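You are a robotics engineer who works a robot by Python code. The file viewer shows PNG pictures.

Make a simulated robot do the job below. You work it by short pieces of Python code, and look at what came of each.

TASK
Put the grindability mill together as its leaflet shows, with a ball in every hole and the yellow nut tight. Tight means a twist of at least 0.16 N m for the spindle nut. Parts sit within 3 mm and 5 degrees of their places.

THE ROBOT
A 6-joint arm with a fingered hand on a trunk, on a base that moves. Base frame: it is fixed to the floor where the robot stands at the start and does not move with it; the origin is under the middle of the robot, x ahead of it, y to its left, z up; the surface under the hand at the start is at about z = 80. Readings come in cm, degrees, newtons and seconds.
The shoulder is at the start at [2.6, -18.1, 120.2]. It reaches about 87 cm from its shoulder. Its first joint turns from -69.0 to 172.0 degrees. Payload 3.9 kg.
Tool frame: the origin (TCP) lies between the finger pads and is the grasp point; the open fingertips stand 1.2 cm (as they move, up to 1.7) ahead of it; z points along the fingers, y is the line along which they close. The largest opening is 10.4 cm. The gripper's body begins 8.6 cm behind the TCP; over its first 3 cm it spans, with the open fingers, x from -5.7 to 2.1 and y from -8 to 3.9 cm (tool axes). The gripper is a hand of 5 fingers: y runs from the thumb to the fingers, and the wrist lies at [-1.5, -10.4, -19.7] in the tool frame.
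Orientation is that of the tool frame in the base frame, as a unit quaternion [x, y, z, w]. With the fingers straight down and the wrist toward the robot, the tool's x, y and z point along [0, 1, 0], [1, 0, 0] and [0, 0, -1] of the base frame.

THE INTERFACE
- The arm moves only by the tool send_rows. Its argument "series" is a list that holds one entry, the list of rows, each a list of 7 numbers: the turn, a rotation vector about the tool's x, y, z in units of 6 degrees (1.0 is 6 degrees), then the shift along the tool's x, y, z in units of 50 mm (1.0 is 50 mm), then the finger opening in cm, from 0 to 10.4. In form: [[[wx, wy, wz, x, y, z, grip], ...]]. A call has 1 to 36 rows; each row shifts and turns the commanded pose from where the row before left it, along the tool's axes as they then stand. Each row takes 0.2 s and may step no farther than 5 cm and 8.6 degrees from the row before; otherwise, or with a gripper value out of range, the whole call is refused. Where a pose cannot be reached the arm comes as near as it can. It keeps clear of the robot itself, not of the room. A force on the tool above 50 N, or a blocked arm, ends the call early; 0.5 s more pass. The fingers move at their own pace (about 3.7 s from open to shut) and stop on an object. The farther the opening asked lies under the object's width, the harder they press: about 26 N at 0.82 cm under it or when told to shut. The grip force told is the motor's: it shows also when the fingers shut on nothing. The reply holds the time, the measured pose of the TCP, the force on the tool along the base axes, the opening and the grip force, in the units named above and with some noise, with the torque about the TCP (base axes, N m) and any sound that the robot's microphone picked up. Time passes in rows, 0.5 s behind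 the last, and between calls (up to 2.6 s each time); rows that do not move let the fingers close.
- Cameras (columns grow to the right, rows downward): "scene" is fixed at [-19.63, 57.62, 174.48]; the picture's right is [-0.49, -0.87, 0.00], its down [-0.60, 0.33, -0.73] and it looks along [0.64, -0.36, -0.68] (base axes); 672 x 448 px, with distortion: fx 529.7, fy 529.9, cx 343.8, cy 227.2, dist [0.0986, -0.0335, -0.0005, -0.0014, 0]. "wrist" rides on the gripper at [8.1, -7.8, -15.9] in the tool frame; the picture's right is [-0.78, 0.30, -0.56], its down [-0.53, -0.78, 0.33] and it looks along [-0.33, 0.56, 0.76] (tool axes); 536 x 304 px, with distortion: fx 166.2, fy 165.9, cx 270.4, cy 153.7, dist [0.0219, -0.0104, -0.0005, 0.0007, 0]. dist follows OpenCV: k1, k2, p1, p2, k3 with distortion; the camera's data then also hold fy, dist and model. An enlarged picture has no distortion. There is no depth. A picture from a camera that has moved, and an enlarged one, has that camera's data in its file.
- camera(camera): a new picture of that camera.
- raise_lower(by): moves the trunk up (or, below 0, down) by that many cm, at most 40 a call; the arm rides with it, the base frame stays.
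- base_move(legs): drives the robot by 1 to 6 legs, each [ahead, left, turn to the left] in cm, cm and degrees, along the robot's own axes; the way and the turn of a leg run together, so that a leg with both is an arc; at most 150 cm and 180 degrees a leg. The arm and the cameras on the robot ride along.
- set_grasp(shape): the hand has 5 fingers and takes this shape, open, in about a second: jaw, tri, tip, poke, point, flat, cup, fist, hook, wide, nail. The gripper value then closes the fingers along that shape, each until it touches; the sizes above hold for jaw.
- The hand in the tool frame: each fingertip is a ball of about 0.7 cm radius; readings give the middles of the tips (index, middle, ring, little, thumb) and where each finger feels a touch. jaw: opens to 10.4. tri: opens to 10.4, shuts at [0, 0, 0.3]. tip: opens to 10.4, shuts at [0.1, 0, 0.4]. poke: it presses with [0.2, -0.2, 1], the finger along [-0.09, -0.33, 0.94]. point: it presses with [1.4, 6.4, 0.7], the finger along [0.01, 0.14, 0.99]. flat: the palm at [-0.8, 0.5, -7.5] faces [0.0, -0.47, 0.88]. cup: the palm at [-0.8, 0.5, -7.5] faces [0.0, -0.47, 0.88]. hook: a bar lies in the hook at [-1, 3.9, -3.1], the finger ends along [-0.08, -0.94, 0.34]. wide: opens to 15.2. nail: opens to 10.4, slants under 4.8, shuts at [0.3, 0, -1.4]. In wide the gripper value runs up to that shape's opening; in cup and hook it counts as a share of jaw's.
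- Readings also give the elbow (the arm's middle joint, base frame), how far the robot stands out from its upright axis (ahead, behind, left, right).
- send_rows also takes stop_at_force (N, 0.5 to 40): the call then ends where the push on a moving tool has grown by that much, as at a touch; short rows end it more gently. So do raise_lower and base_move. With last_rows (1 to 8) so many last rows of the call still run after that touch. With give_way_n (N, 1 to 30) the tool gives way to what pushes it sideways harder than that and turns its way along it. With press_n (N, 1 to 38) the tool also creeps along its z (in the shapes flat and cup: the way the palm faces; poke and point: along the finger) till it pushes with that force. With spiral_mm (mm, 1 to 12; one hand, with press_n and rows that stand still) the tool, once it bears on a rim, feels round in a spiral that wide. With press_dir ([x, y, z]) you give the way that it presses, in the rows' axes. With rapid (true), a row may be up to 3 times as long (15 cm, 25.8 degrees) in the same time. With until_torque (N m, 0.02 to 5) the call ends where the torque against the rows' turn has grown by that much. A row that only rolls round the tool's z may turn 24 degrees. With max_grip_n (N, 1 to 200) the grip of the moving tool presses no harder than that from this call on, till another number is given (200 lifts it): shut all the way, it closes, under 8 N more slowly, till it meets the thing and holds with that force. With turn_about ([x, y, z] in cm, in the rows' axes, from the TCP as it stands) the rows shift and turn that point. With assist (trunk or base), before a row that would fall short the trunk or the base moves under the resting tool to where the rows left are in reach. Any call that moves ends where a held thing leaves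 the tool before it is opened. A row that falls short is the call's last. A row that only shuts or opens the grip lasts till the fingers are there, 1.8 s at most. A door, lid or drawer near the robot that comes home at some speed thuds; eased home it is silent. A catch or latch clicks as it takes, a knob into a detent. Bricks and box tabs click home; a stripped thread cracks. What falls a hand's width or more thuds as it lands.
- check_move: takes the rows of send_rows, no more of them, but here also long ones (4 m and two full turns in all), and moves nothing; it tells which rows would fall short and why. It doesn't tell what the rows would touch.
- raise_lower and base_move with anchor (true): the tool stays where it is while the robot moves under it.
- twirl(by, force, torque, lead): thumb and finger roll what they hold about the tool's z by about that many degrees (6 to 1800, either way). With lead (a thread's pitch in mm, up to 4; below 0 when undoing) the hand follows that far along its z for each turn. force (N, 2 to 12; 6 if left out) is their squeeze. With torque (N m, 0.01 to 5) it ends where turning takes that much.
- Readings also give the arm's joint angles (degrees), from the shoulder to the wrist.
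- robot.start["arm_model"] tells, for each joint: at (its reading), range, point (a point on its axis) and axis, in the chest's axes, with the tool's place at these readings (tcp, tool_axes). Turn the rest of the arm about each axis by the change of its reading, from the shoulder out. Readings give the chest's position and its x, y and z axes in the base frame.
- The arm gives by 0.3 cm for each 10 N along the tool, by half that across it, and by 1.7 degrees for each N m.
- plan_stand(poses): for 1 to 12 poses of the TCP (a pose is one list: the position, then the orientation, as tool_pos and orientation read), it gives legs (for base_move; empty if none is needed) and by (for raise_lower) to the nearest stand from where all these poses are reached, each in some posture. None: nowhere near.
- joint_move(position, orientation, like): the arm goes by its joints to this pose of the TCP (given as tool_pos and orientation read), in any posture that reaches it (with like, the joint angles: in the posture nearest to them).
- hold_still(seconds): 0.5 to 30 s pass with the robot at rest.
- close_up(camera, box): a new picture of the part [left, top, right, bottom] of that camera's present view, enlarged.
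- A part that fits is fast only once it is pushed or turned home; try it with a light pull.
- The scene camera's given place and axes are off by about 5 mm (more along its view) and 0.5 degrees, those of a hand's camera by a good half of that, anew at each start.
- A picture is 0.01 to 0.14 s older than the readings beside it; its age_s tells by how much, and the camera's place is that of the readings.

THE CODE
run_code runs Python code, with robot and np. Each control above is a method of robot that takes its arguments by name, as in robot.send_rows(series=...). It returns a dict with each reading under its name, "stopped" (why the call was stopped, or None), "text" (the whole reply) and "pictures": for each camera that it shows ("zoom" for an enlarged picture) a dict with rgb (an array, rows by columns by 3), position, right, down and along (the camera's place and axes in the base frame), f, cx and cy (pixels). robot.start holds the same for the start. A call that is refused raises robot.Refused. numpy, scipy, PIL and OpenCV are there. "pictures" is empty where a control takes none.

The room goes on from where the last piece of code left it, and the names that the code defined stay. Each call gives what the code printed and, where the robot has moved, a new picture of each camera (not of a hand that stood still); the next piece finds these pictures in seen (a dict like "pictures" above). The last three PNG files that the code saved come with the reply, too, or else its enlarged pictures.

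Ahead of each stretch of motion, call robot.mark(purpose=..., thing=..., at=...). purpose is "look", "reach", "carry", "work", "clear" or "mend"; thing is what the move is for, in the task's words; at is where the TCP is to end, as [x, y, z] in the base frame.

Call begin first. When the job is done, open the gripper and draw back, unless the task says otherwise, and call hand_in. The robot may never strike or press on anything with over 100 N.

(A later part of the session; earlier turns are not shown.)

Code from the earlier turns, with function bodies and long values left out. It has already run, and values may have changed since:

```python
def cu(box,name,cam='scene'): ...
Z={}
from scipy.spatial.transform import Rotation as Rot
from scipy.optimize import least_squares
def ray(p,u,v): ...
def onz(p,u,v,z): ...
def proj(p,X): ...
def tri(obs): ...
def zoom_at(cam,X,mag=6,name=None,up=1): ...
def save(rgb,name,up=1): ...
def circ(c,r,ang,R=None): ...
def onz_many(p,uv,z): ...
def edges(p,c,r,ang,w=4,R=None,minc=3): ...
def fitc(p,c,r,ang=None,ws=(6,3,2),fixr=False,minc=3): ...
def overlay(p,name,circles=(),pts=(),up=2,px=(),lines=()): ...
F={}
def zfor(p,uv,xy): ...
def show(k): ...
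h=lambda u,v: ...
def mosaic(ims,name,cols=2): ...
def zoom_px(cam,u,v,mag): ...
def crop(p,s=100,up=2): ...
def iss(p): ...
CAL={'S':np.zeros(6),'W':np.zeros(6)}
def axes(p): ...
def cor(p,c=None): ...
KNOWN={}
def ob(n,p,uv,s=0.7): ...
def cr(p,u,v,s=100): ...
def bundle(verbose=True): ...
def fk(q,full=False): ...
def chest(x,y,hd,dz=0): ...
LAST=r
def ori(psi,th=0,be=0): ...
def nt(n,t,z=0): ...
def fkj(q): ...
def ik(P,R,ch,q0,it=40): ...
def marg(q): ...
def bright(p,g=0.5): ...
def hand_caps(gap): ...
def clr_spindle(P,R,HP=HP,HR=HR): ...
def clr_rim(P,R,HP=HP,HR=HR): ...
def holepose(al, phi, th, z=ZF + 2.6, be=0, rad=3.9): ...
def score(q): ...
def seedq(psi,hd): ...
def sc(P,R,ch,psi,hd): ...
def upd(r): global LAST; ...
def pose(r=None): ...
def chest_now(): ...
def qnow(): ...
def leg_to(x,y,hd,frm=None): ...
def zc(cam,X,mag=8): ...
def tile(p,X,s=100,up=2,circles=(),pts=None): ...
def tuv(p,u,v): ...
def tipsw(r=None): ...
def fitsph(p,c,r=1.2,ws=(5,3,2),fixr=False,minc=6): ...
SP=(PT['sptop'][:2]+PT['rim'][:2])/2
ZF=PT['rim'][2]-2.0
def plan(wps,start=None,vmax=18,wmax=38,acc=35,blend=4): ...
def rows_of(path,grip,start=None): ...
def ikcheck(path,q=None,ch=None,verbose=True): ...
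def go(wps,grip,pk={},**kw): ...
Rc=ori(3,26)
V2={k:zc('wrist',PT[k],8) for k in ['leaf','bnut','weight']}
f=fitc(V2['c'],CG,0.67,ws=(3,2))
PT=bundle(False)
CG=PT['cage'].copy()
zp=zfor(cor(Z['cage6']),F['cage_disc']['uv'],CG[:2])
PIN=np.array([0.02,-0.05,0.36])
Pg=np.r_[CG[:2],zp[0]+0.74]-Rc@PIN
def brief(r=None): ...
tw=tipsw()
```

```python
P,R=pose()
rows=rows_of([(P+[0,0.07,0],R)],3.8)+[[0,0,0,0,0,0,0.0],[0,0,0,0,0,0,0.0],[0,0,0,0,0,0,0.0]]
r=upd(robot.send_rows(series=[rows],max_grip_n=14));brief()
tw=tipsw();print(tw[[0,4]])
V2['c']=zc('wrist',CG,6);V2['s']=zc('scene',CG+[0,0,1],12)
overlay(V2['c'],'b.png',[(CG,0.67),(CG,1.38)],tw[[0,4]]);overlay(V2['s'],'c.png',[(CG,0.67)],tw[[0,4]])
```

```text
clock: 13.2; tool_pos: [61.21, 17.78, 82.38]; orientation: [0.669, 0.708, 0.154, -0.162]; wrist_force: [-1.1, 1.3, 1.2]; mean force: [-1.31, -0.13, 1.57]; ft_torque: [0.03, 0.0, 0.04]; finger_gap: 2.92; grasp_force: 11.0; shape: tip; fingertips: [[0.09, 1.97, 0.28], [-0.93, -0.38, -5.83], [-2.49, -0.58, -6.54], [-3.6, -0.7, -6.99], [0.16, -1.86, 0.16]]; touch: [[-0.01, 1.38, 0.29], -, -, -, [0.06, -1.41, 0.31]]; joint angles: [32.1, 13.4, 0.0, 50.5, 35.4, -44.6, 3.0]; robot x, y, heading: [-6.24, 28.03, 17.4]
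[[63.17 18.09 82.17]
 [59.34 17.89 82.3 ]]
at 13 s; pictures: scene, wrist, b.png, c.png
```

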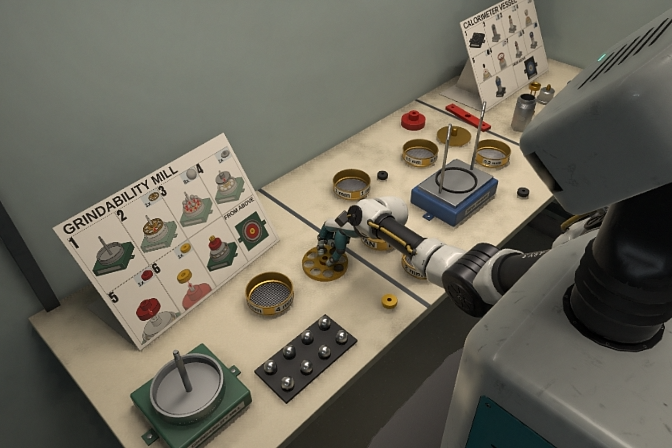

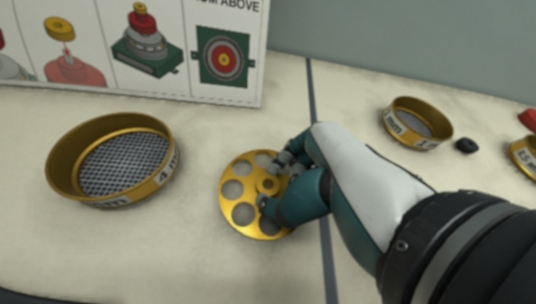

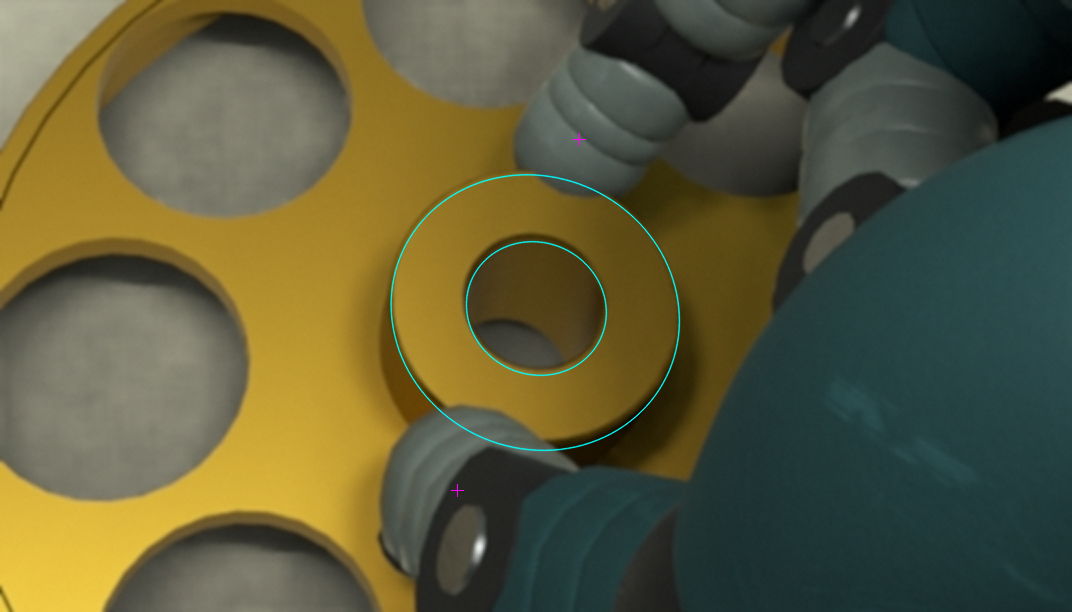

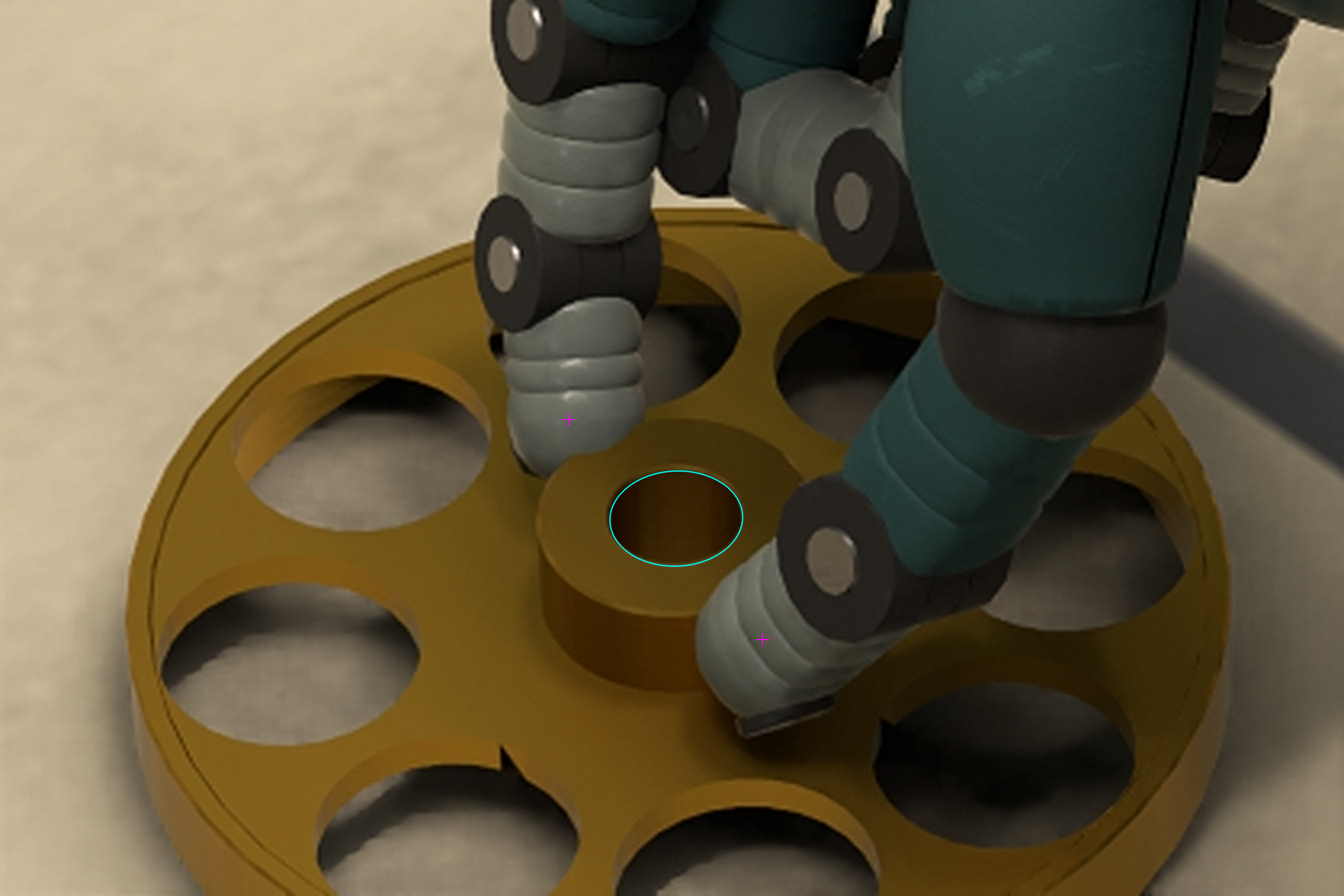

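```python
robot.mark(purpose='carry',thing='ball cage',at=[SP[0],SP[1],ZF+2.5])
P,R=pose();CAGE_GRASP=(P.copy(),R.copy())
V2['c0']=zc('wrist',CG,3)
r=go([(P+[0,0,3],R,4)],0.0,pk=dict(acc=10))
tw=tipsw();print(tw[[0,4]])
C=CG+pose()[0]-P
V2['c']=zc('wrist',C,3);V2['s']=zc('scene',C,10)
mosaic([overlay(V2['c0'],'/tmp/t.jpg',[(CG,0.67),(CG-[0,0,1.1],5.6)]),overlay(V2['c'],'/tmp/t.jpg',[(C,0.67),(C-[0,0,1.1],5.6)],tw[[0,4]])],'b.png',1);overlay(V2['s'],'c.png',[(C,0.67),(C-[0,0,1.1],5.6)],tw[[0,4]])
```

```text
6 rows; ik err 0.01 margins [ 97.  36.  46. 128.  66. 165.] max step [1. 0. 2. 1. 1. 1.] end [ 31.  14.  57.  34. -49.   7.] low link 96
off [ 0.08  0.11 -0.35] [-0.1   0.13 -0.22]
clock: 14.5; tool_pos: [61.29, 17.89, 85.03]; orientation: [0.671, 0.707, 0.153, -0.162]; wrist_force: [-0.1, -0.5, 0.8]; ft_torque: [0.0, 0.03, 0.01]; finger_gap: 1.34; grasp_force: 0.1; shape: tip; fingertips: [[-0.03, 1.45, 0.41], [-0.87, -0.51, -5.01], [-2.5, -0.66, -5.74], [-3.53, -0.89, -6.37], [0.04, -1.36, 0.33]]; joint angles: [30.1, 13.9, 0.0, 58.1, 32.9, -49.2, 7.6]; robot x, y, heading: [-6.24, 28.03, 17.4]; stopped in row 5: the held thing left the tool; the commanded pose is now the measured one
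[[62.73 18.12 84.65]
 [59.92 18.   84.75]]
at 15 s; pictures: scene, wrist, b.png, c.png
```

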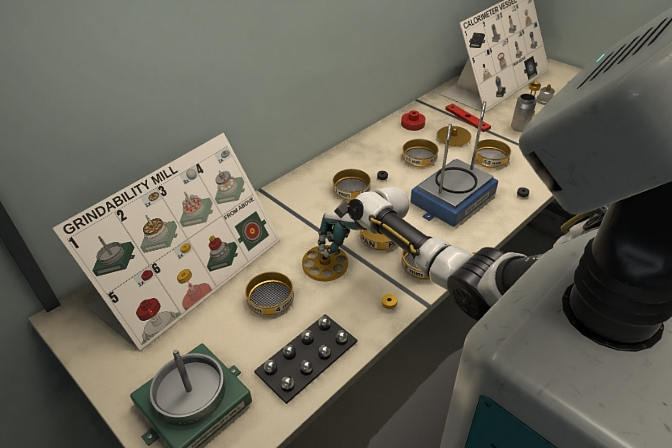

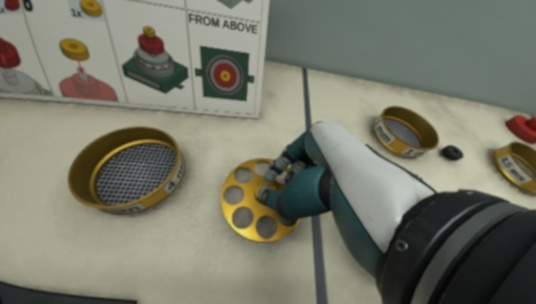

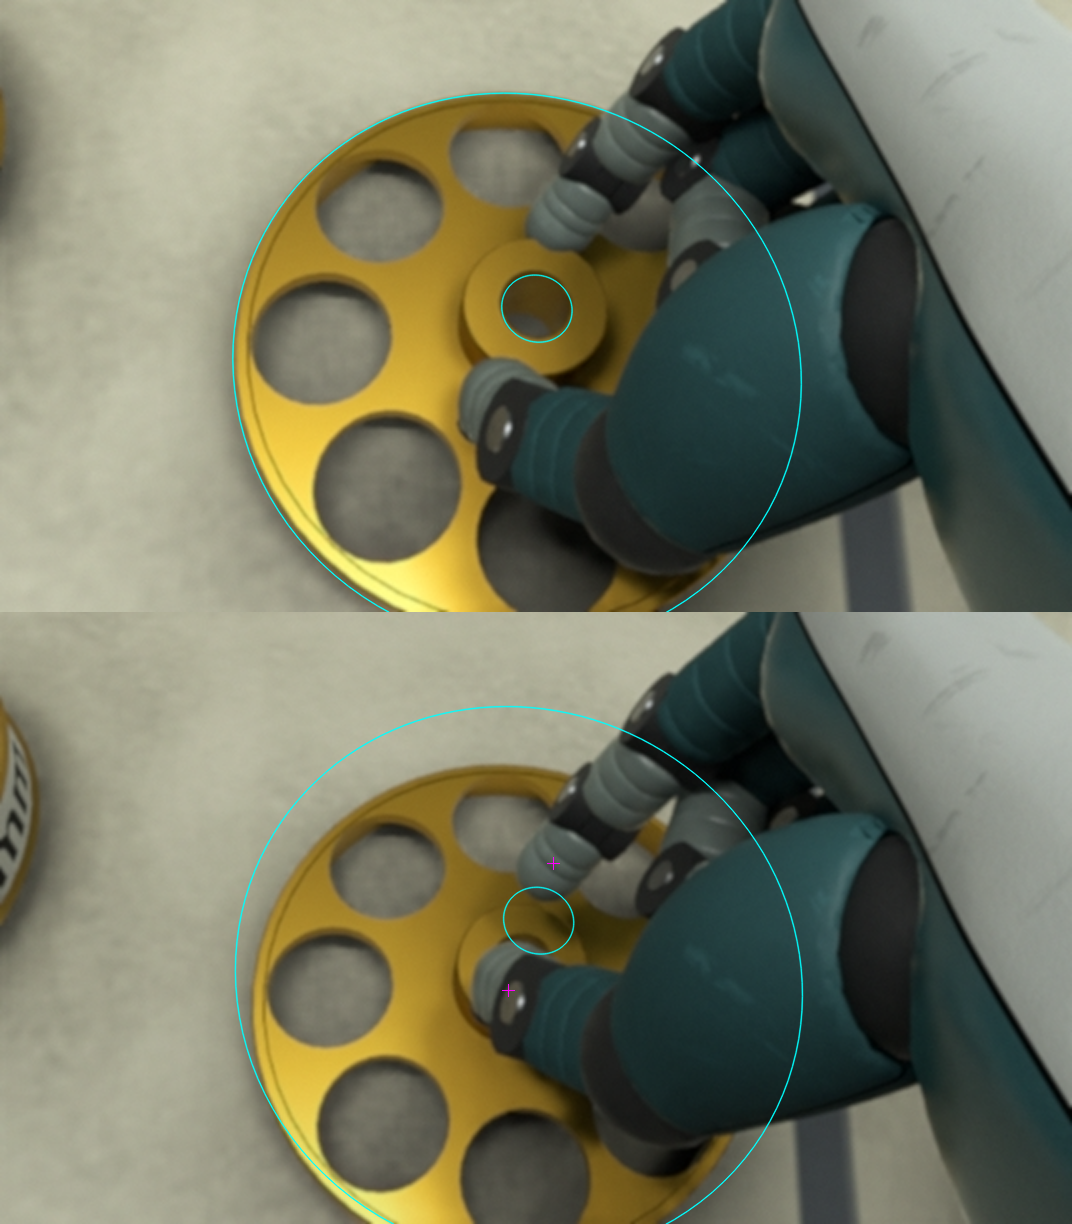

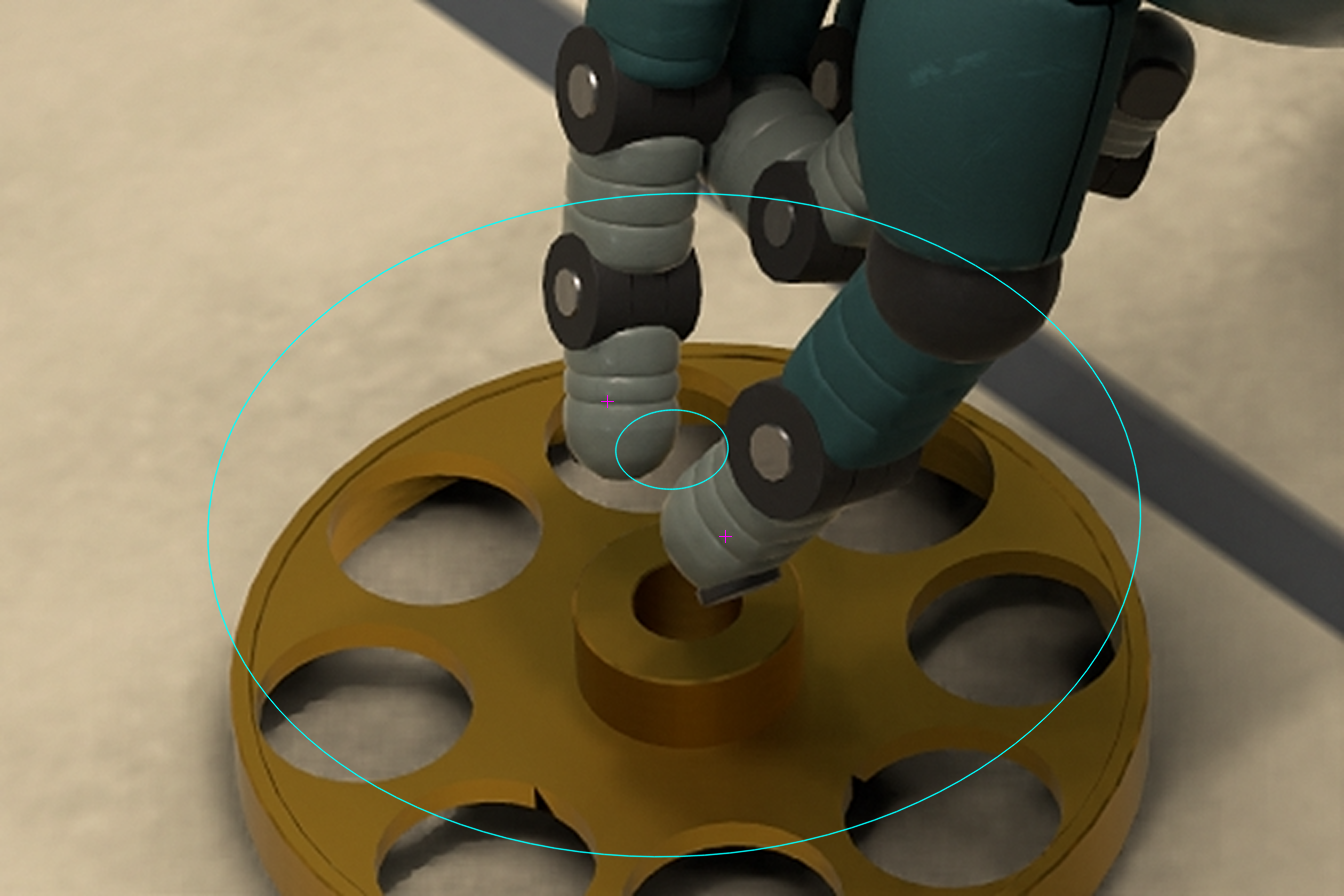

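```python
def fit_cage(pics,c,a0,ws=(5,3,2),free_tilt=False,rv=(0,0),rad=3.9,hr=1.3,freez=False):
    """c: centre of plate top; holes, bore and rim edges in all pictures"""
    x=np.r_[c,a0,rv,rad,hr].astype(float)
    def circles(x):
        R=Rot.from_rotvec(np.radians([x[4],x[5],0])).as_matrix()
        C=[(x[:3]+R@circ([0,0,0],x[6],np.array([x[3]+45*k]))[0],x[7],R) for k in range(8)]
        return C+[(x[:3]+R@[0,0,1.1],0.68,R)]
    ang=np.arange(0,360,6.);x0=x.copy()
    for w in ws:
        E=[]
        for p in pics:
            for k,(cc,r,R) in enumerate(circles(x)):
                b=np.degrees(np.arctan2(*(p['position']-cc)[1::-1]))
                e=edges(p,cc,r,b+np.arange(-80,81,6.) if k<8 else ang,w,R,minc=10)
                if len(e): E.append((k,p['position'],np.array([ray(p,*uv)[1] for uv in e]),np.linalg.norm(cc-p['position'])/p['f']))
        def f(x):
            C=circles(x);r=[]
            for k,o,D,px in E:
                cc,rr,R=C[k];n=R[:,2];P=o+D*(((cc-o)@n)/(D@n))[:,None];r.append((np.linalg.norm(P-cc,axis=1)-rr)/px)
            return np.concatenate(r)
        idx=[0,1,3,6,7]+([2] if freez else [])+([4,5] if free_tilt else [])
        if freez and len(pics)==1: idx=[i for i in idx if i!=6]
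        def g(y): z=x.copy();z[idx]=y;return f(z)
        s=least_squares(g,x[idx],loss='cauchy',f_scale=0.6);x[idx]=s.x
    return x,circles(x),(np.abs(f(x))<1).sum()
pw=V2['c'];ps=V2['s']
for uv in [(330,378),(384,506),(387,258)]:
    X=onz(pw,*h(*uv),81.22)-CG;print(np.degrees(np.arctan2(X[1],X[0]))%45,np.hypot(X[0],X[1]))
x,C,n=fit_cage([pw],[CG[0],CG[1],81.22],25,ws=(8,5,3,2));print(x,n);overlay(pw,'a.png',C)
xs,C,n=fit_cage([ps],x[:3],x[3],ws=(8,5,3,2));print(xs,n);overlay(ps,'b.png',C)
```

```text
23.619733704868636 3.994006486929752
22.107115843765428 3.82156976410551
24.34970323312197 4.027824974922555
[61.39 17.94 81.22 24.61  0.    0.    3.97  1.31] 161
[61.31 17.84 81.22 24.62  0.    0.    3.99  1.33] 180
at 15 s; pictures: a.png, b.png
```

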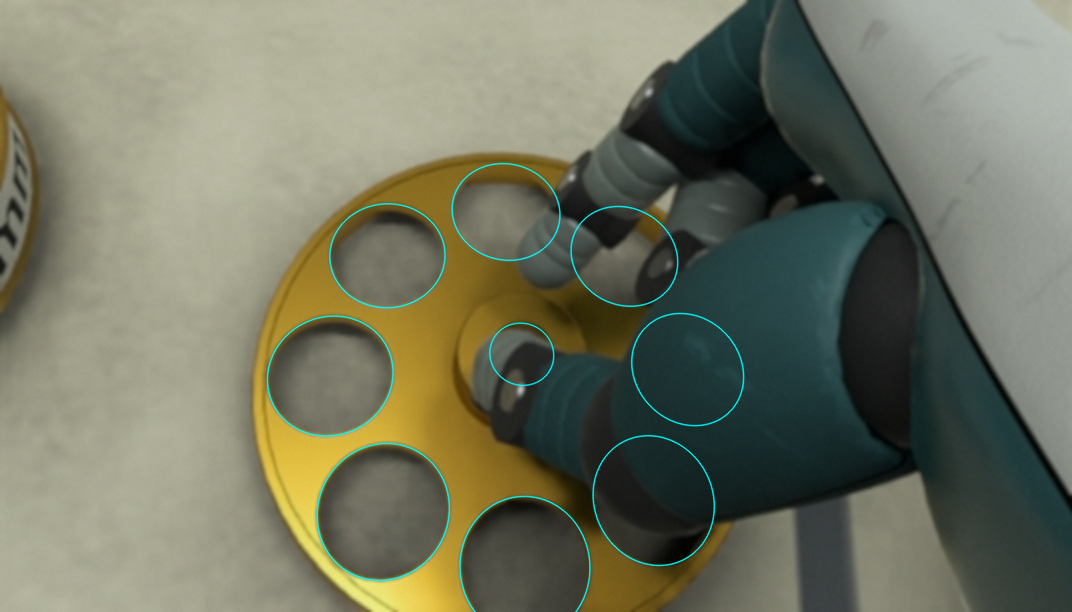

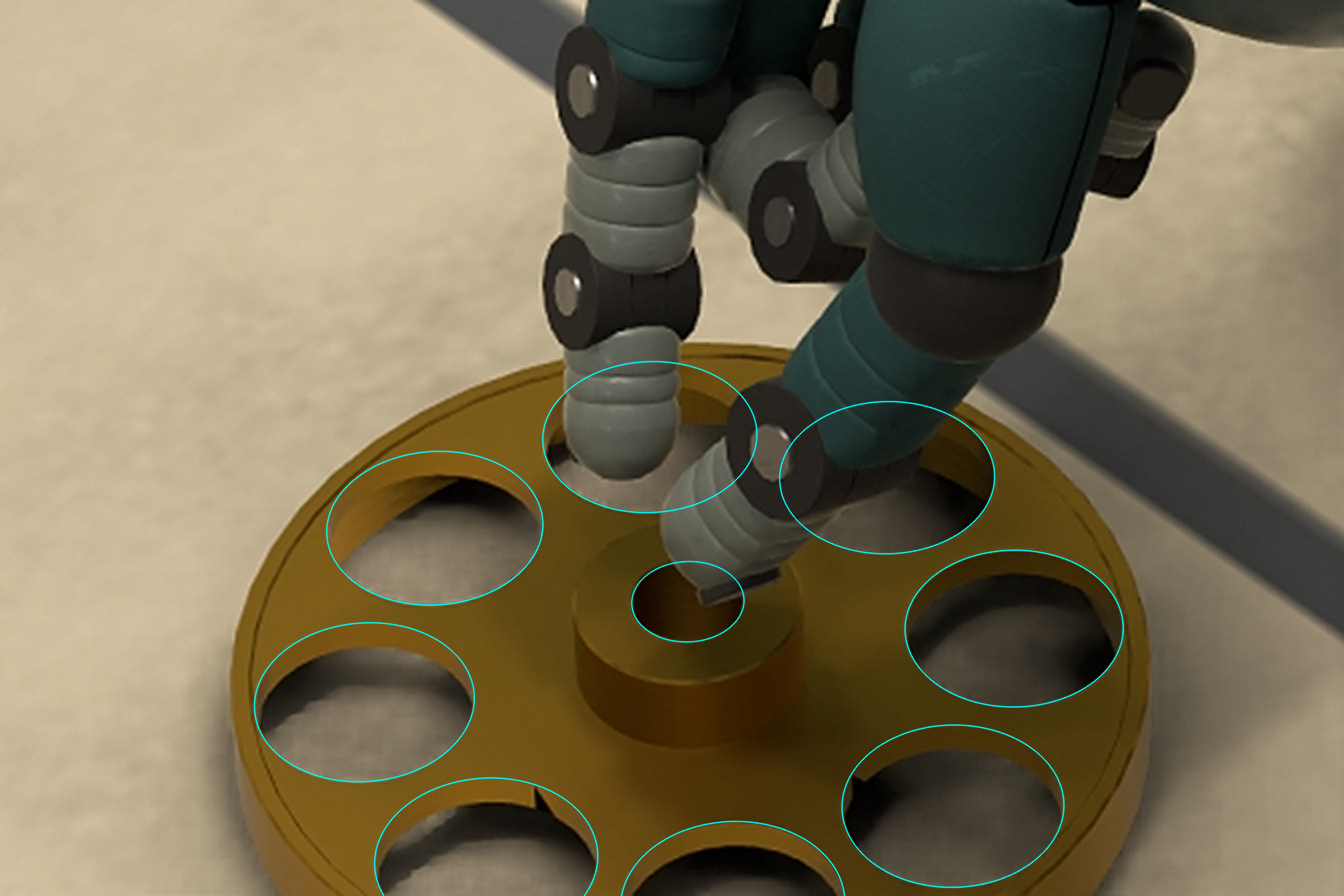

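```python
CG=np.array([61.35,17.89,82.32]);Rc=ori(24.6,24)
Pg=np.r_[CG[:2],80.78]-Rc@PIN
robot.mark(purpose='mend',thing='ball cage',at=Pg.tolist())
r=go([(Pg+[0,0,2.8],Rc)],6.2,pk=dict(wmax=14))
if abs(r['finger_gap']-6.2)<0.25:
    r=go([(Pg+[0,0,0.6],Rc,2.5),(Pg,Rc,0.7)],6.2,stop_at_force=6)
tw=tipsw();print(tw[[0,4]],tw[[0,4]].mean(0))
V2['c']=zc('wrist',CG-[0,0,1.3],3);V2['s']=zc('scene',CG,10)
overlay(V2['c'],'b.png',[(CG,0.67)],tw[[0,4]]);overlay(V2['s'],'c.png',[(CG,0.67)],tw[[0,4]])
```

```text
9 rows; ik err 0.67 margins [ 98.  37.  14. 110.  63. 134.] max step [ 7.  0. 12.  3.  2.  9.] end [ 54.  16.  16.  54. -51. -38.] low link 97
Traceback (most recent call last):
  File "code30", line 5, in <module>
    r=go([(Pg+[0,0,2.8],Rc)],6.2,pk=dict(wmax=14))
  File "code23", line 43, in go
    path=plan(wps,**pk);e,m,_=ikcheck(path);assert e<0.3
                                                   ^^^^^
AssertionError
at 15 s; pictures: none, as the robot has not moved
```

```python
Rc=ori(-20.4,24)
Pg=np.r_[CG[:2],80.78]-Rc@PIN
ikcheck(plan([(Pg+[0,0,2.8],Rc),(Pg,Rc)]))
robot.mark(purpose='mend',thing='ball cage',at=Pg.tolist())
r=go([(Pg+[0,0,2.8],Rc)],6.2,pk=dict(wmax=14))
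if abs(r['finger_gap']-6.2)<0.25:
    r=go([(Pg+[0,0,0.6],Rc,2.5),(Pg,Rc,0.7)],6.2,stop_at_force=6)
tw=tipsw();print(tw[[0,4]],tw[[0,4]].mean(0))
V2['c']=zc('wrist',CG-[0,0,1.3],3);V2['s']=zc('scene',CG,10)
overlay(V2['c'],'b.png',[(CG,0.67)],tw[[0,4]]);overlay(V2['s'],'c.png',[(CG,0.67)],tw[[0,4]])
```

```text
6 rows; ik err 0.00 margins [ 93.  30.  49. 134.  67. 127.] max step [ 2.  2.  5. 10.  4. 11.] end [ 28.   7.  51.   0. -36.  45.] low link 94
9 rows; ik err 0.00 margins [ 92.  30.  55. 133.  67. 127.] max step [1. 1. 1. 4. 1. 5.] end [ 26.   7.  59.   1. -42.  45.] low link 97
off [-0.02 -0.06 -0.01] [ 0.34 -0.22 -0.03]
clock: 17.0; tool_pos: [61.32, 17.66, 83.89]; orientation: [0.803, 0.558, 0.174, -0.12]; wrist_force: [0.1, 0.7, 0.4]; ft_torque: [0.0, 0.02, 0.0]; finger_gap: 6.21; grasp_force: 0.0; shape: tip; fingertips: [[-0.03, 3.76, 0.4], [-0.89, -0.37, -4.74], [-2.52, -0.74, -5.52], [-3.56, -0.86, -6.2], [-0.04, -3.88, 0.31]]; joint angles: [25.3, 7.2, 0.0, 60.8, 0.8, -43.2, 45.0]; robot x, y, heading: [-6.24, 28.03, 17.4]
10 rows; ik err 0.01 margins [ 92.  30.  48. 163.  74. 127.] max step [1. 0. 3. 0. 2. 0.] end [ 28.   7.  50.   0. -36.  45.] low link 94
off [-0.01  0.12  0.02] [-0.09  0.2  -0.04]
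clock: 19.3; tool_pos: [61.33, 17.84, 81.12]; orientation: [0.804, 0.558, 0.169, -0.119]; wrist_force: [-0.2, -1.2, 2.4]; ft_torque: [0.04, 0.15, 0.06]; finger_gap: 6.24; grasp_force: 0.0; shape: tip; fingertips: [[-0.03, 3.76, 0.4], [-0.89, -0.37, -4.74], [-2.52, -0.74, -5.52], [-3.56, -0.86, -6.2], [-0.04, -3.88, 0.31]]; touch: [-, -, -, -, [-0.47, -4.27, 1.05]]; joint angles: [27.2, 6.6, 0.0, 52.6, -0.1, -37.3, 45.0]; robot x, y, heading: [-6.24, 28.03, 17.4]
[[64.9  16.65 80.73]
 [57.72 19.28 80.83]] [61.31 17.97 80.78]
at 19 s; pictures: scene, wrist, b.png, c.png
```

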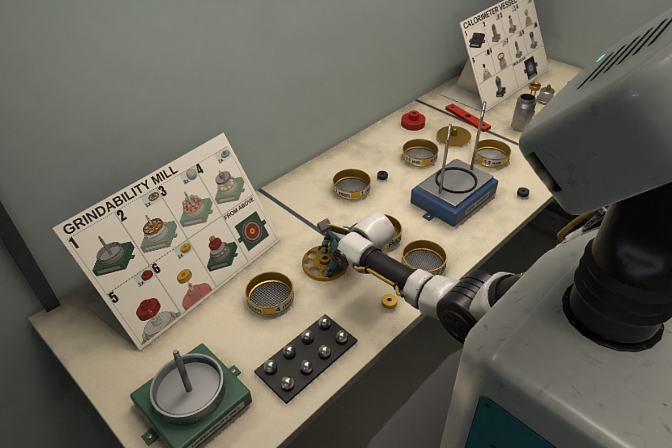

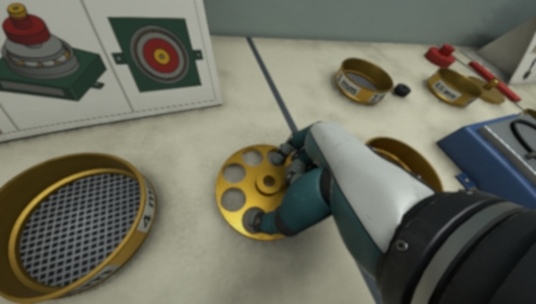

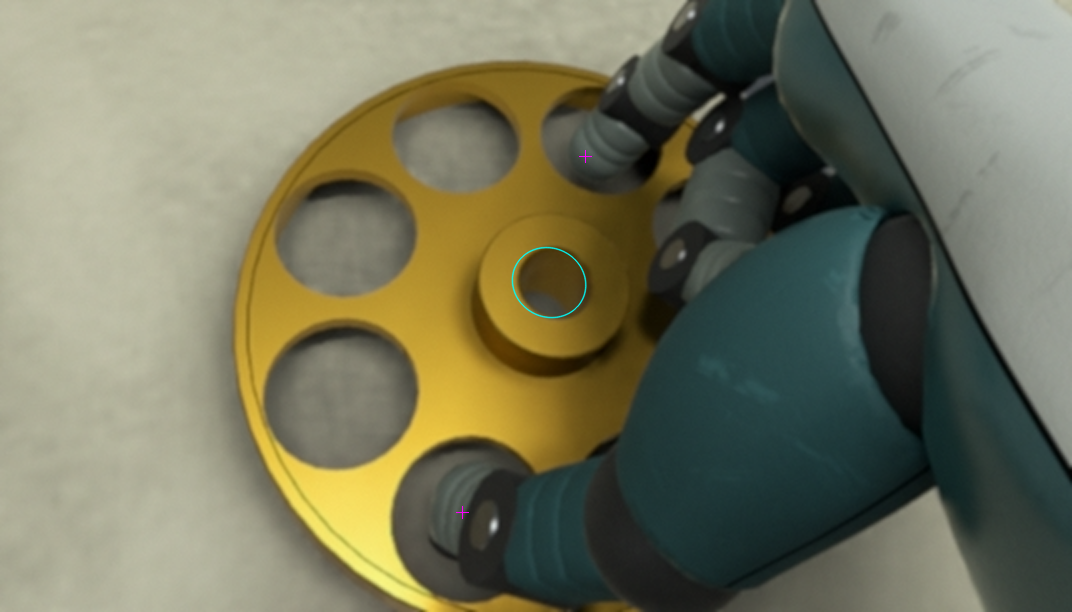

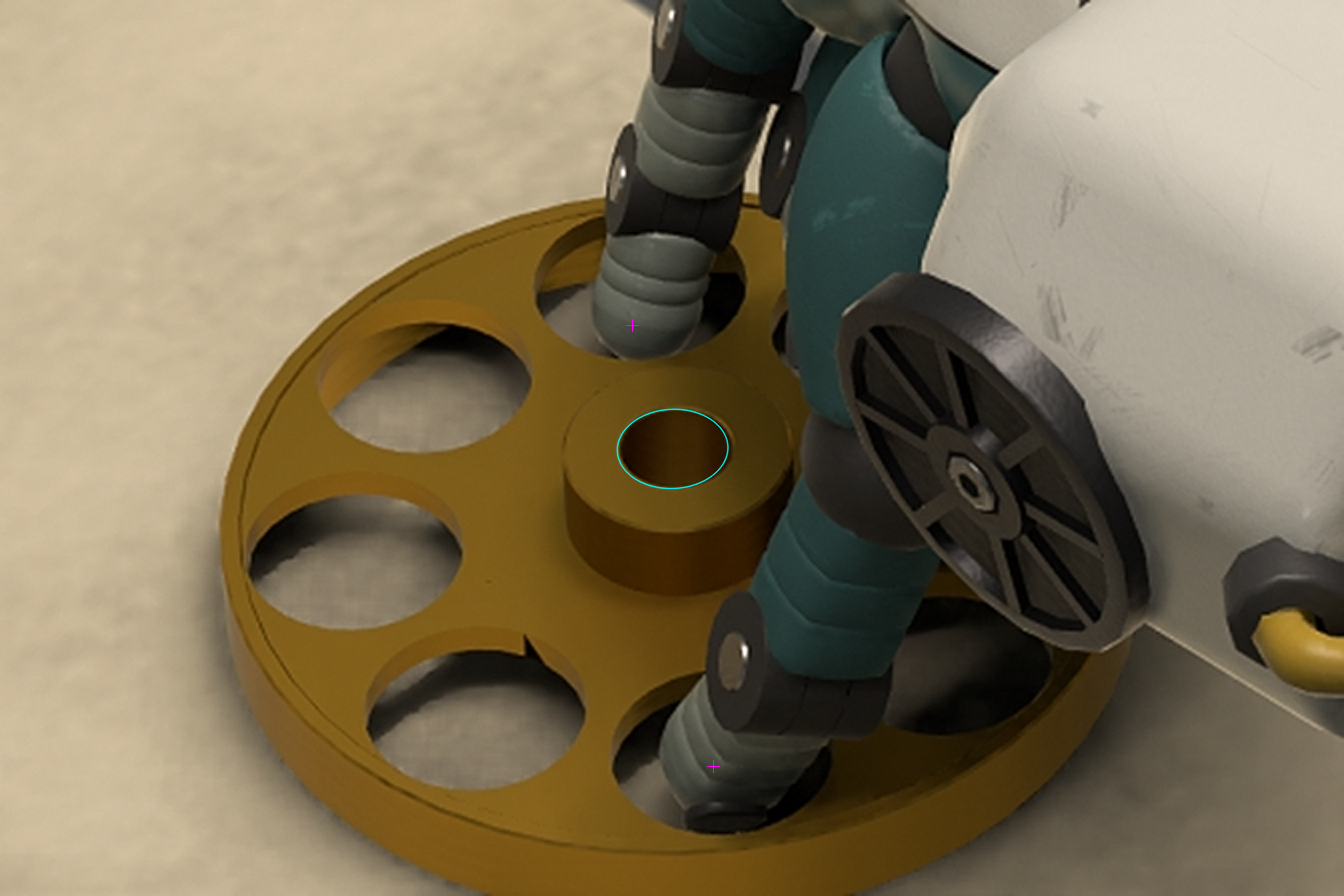

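```python
def wrow(d,g,w=(0,0,0)):
    R=pose()[1];return [float(x) for x in (*(R.T@np.array(w)/6),*(R.T@np.array(d)/5),g)]
def still(g,n=1): return [[0,0,0,0,0,0,float(g)] for _ in range(n)]
r=upd(robot.send_rows(series=[[wrow([0,0,-0.11],6.2),wrow([0,0,-0.11],5.8)]+still(0,3)],max_grip_n=14));brief()
print(tipsw()[[0,4]])
V2['c0']=zc('wrist',CG-[0,0,1.3],3);V2['s']=zc('scene',CG,10)
overlay(V2['c0'],'b.png',[(CG,0.67)],tipsw()[[0,4]]);overlay(V2['s'],'c.png',[(CG,0.67)],tipsw()[[0,4]])
```

```text
clock: 20.6; tool_pos: [61.36, 17.88, 81.09]; orientation: [0.803, 0.558, 0.17, -0.118]; wrist_force: [0.6, -0.2, 4.1]; mean force: [-0.88, 0.02, 4.17]; ft_torque: [0.02, 0.06, -0.01]; finger_gap: 4.65; grasp_force: 14.1; shape: tip; fingertips: [[0.02, 2.86, 0.37], [-0.94, -0.37, -5.62], [-2.39, -0.71, -6.32], [-3.57, -0.69, -6.86], [0.1, -3.18, 0.28]]; touch: [[-0.02, 2.61, 0.5], -, -, -, [-0.11, -2.92, 0.41]]; joint angles: [27.3, 6.6, 0.0, 52.3, -0.3, -36.9, 45.2]; robot x, y, heading: [-6.24, 28.03, 17.4]
[[64.1  17.04 80.76]
 [58.45 19.18 80.87]]
at 21 s; pictures: scene, wrist, b.png, c.png
```

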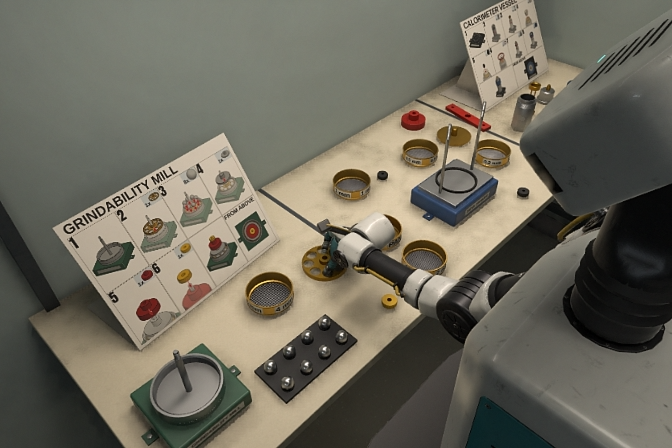

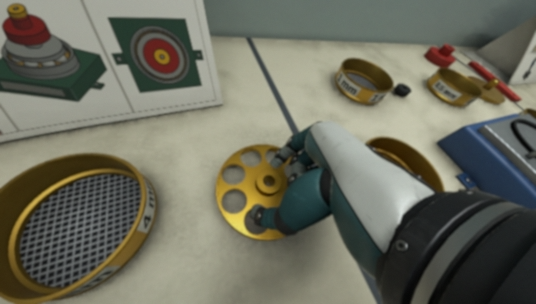

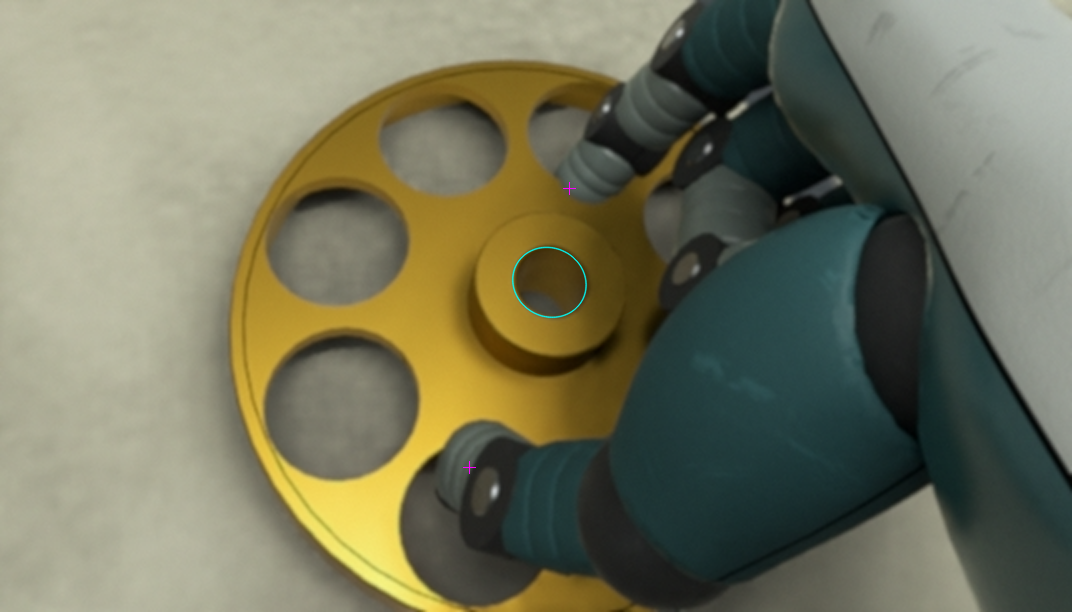

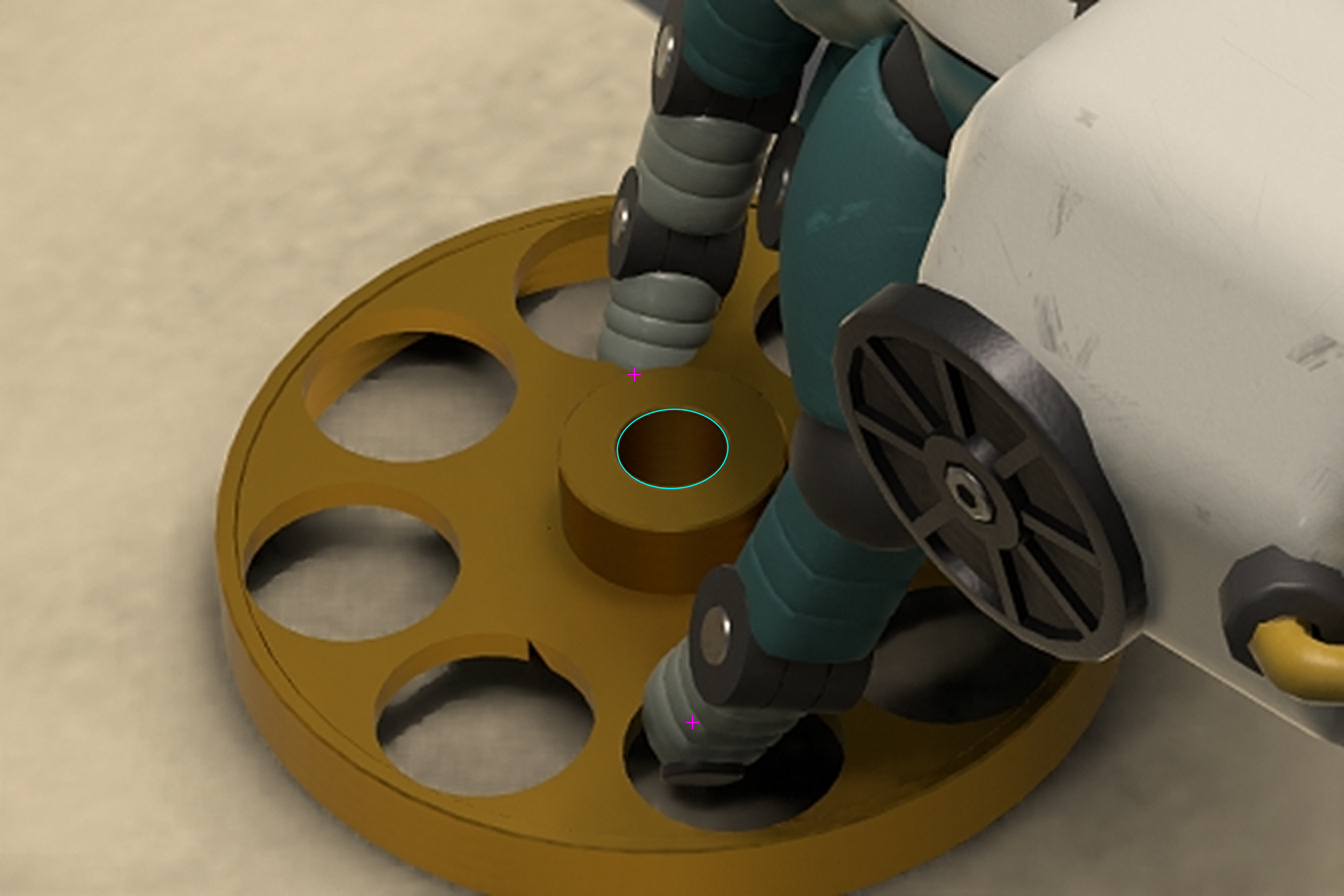

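```python
robot.mark(purpose='carry',thing='ball cage',at=[SP[0],SP[1],ZF+1.2])
P,R=pose();CAGE_GRASP=(P.copy(),R.copy())
r=go([(P+[0,0,3],R,4)],0.0,pk=dict(acc=10))
tw=tipsw();print(tw[[0,4]])
C=CG+pose()[0]-P
V2['c']=zc('wrist',C-[0,0,1.3],2.6);V2['s']=zc('scene',C-[0,0,1],9)
x,Cc,n=fit_cage([V2['c']],C-[0,0,1.1],27.5,ws=(8,5,3,2),rad=3.98,hr=1.32,free_tilt=True,freez=True);print(x,n);overlay(V2['c'],'a.png',Cc)
xs,Cc,n=fit_cage([V2['s']],x[:3],x[3],ws=(8,5,3,2),rad=3.98,hr=1.32,rv=x[4:6],free_tilt=True);print(xs,n);overlay(V2['s'],'b.png',Cc)
```

```text
6 rows; ik err 0.01 margins [ 92.  30.  49. 164.  72. 127.] max step [1. 0. 2. 0. 2. 0.] end [ 26.   7.  59.   0. -43.  45.] low link 95
off [-0.02  0.04 -0.15] [-0.26 -0.02 -0.09]
clock: 22.3; tool_pos: [61.34, 17.92, 83.94]; orientation: [0.804, 0.558, 0.169, -0.116]; wrist_force: [0.0, -0.7, -3.8]; ft_torque: [-0.04, 0.02, -0.01]; finger_gap: 4.53; grasp_force: 13.9; shape: tip; fingertips: [[0.02, 2.86, 0.37], [-0.97, -0.29, -5.85], [-2.53, -0.38, -6.68], [-3.65, -0.53, -7.1], [0.03, -3.3, 0.35]]; touch: [[0.05, 2.4, 0.44], -, -, -, [-0.14, -2.8, 0.2]]; joint angles: [25.6, 6.8, 0.0, 60.2, -0.4, -43.2, 45.3]; robot x, y, heading: [-6.24, 28.03, 17.4]
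[[64.08 17.07 83.62]
 [58.31 19.23 83.62]]
[61.34 17.87 83.74 29.36 -1.88  1.1   3.98  1.32] 206
[61.35 17.82 83.74 29.19 -2.19  0.26  3.99  1.34] 222
at 22 s; pictures: scene, wrist, a.png, b.png
```

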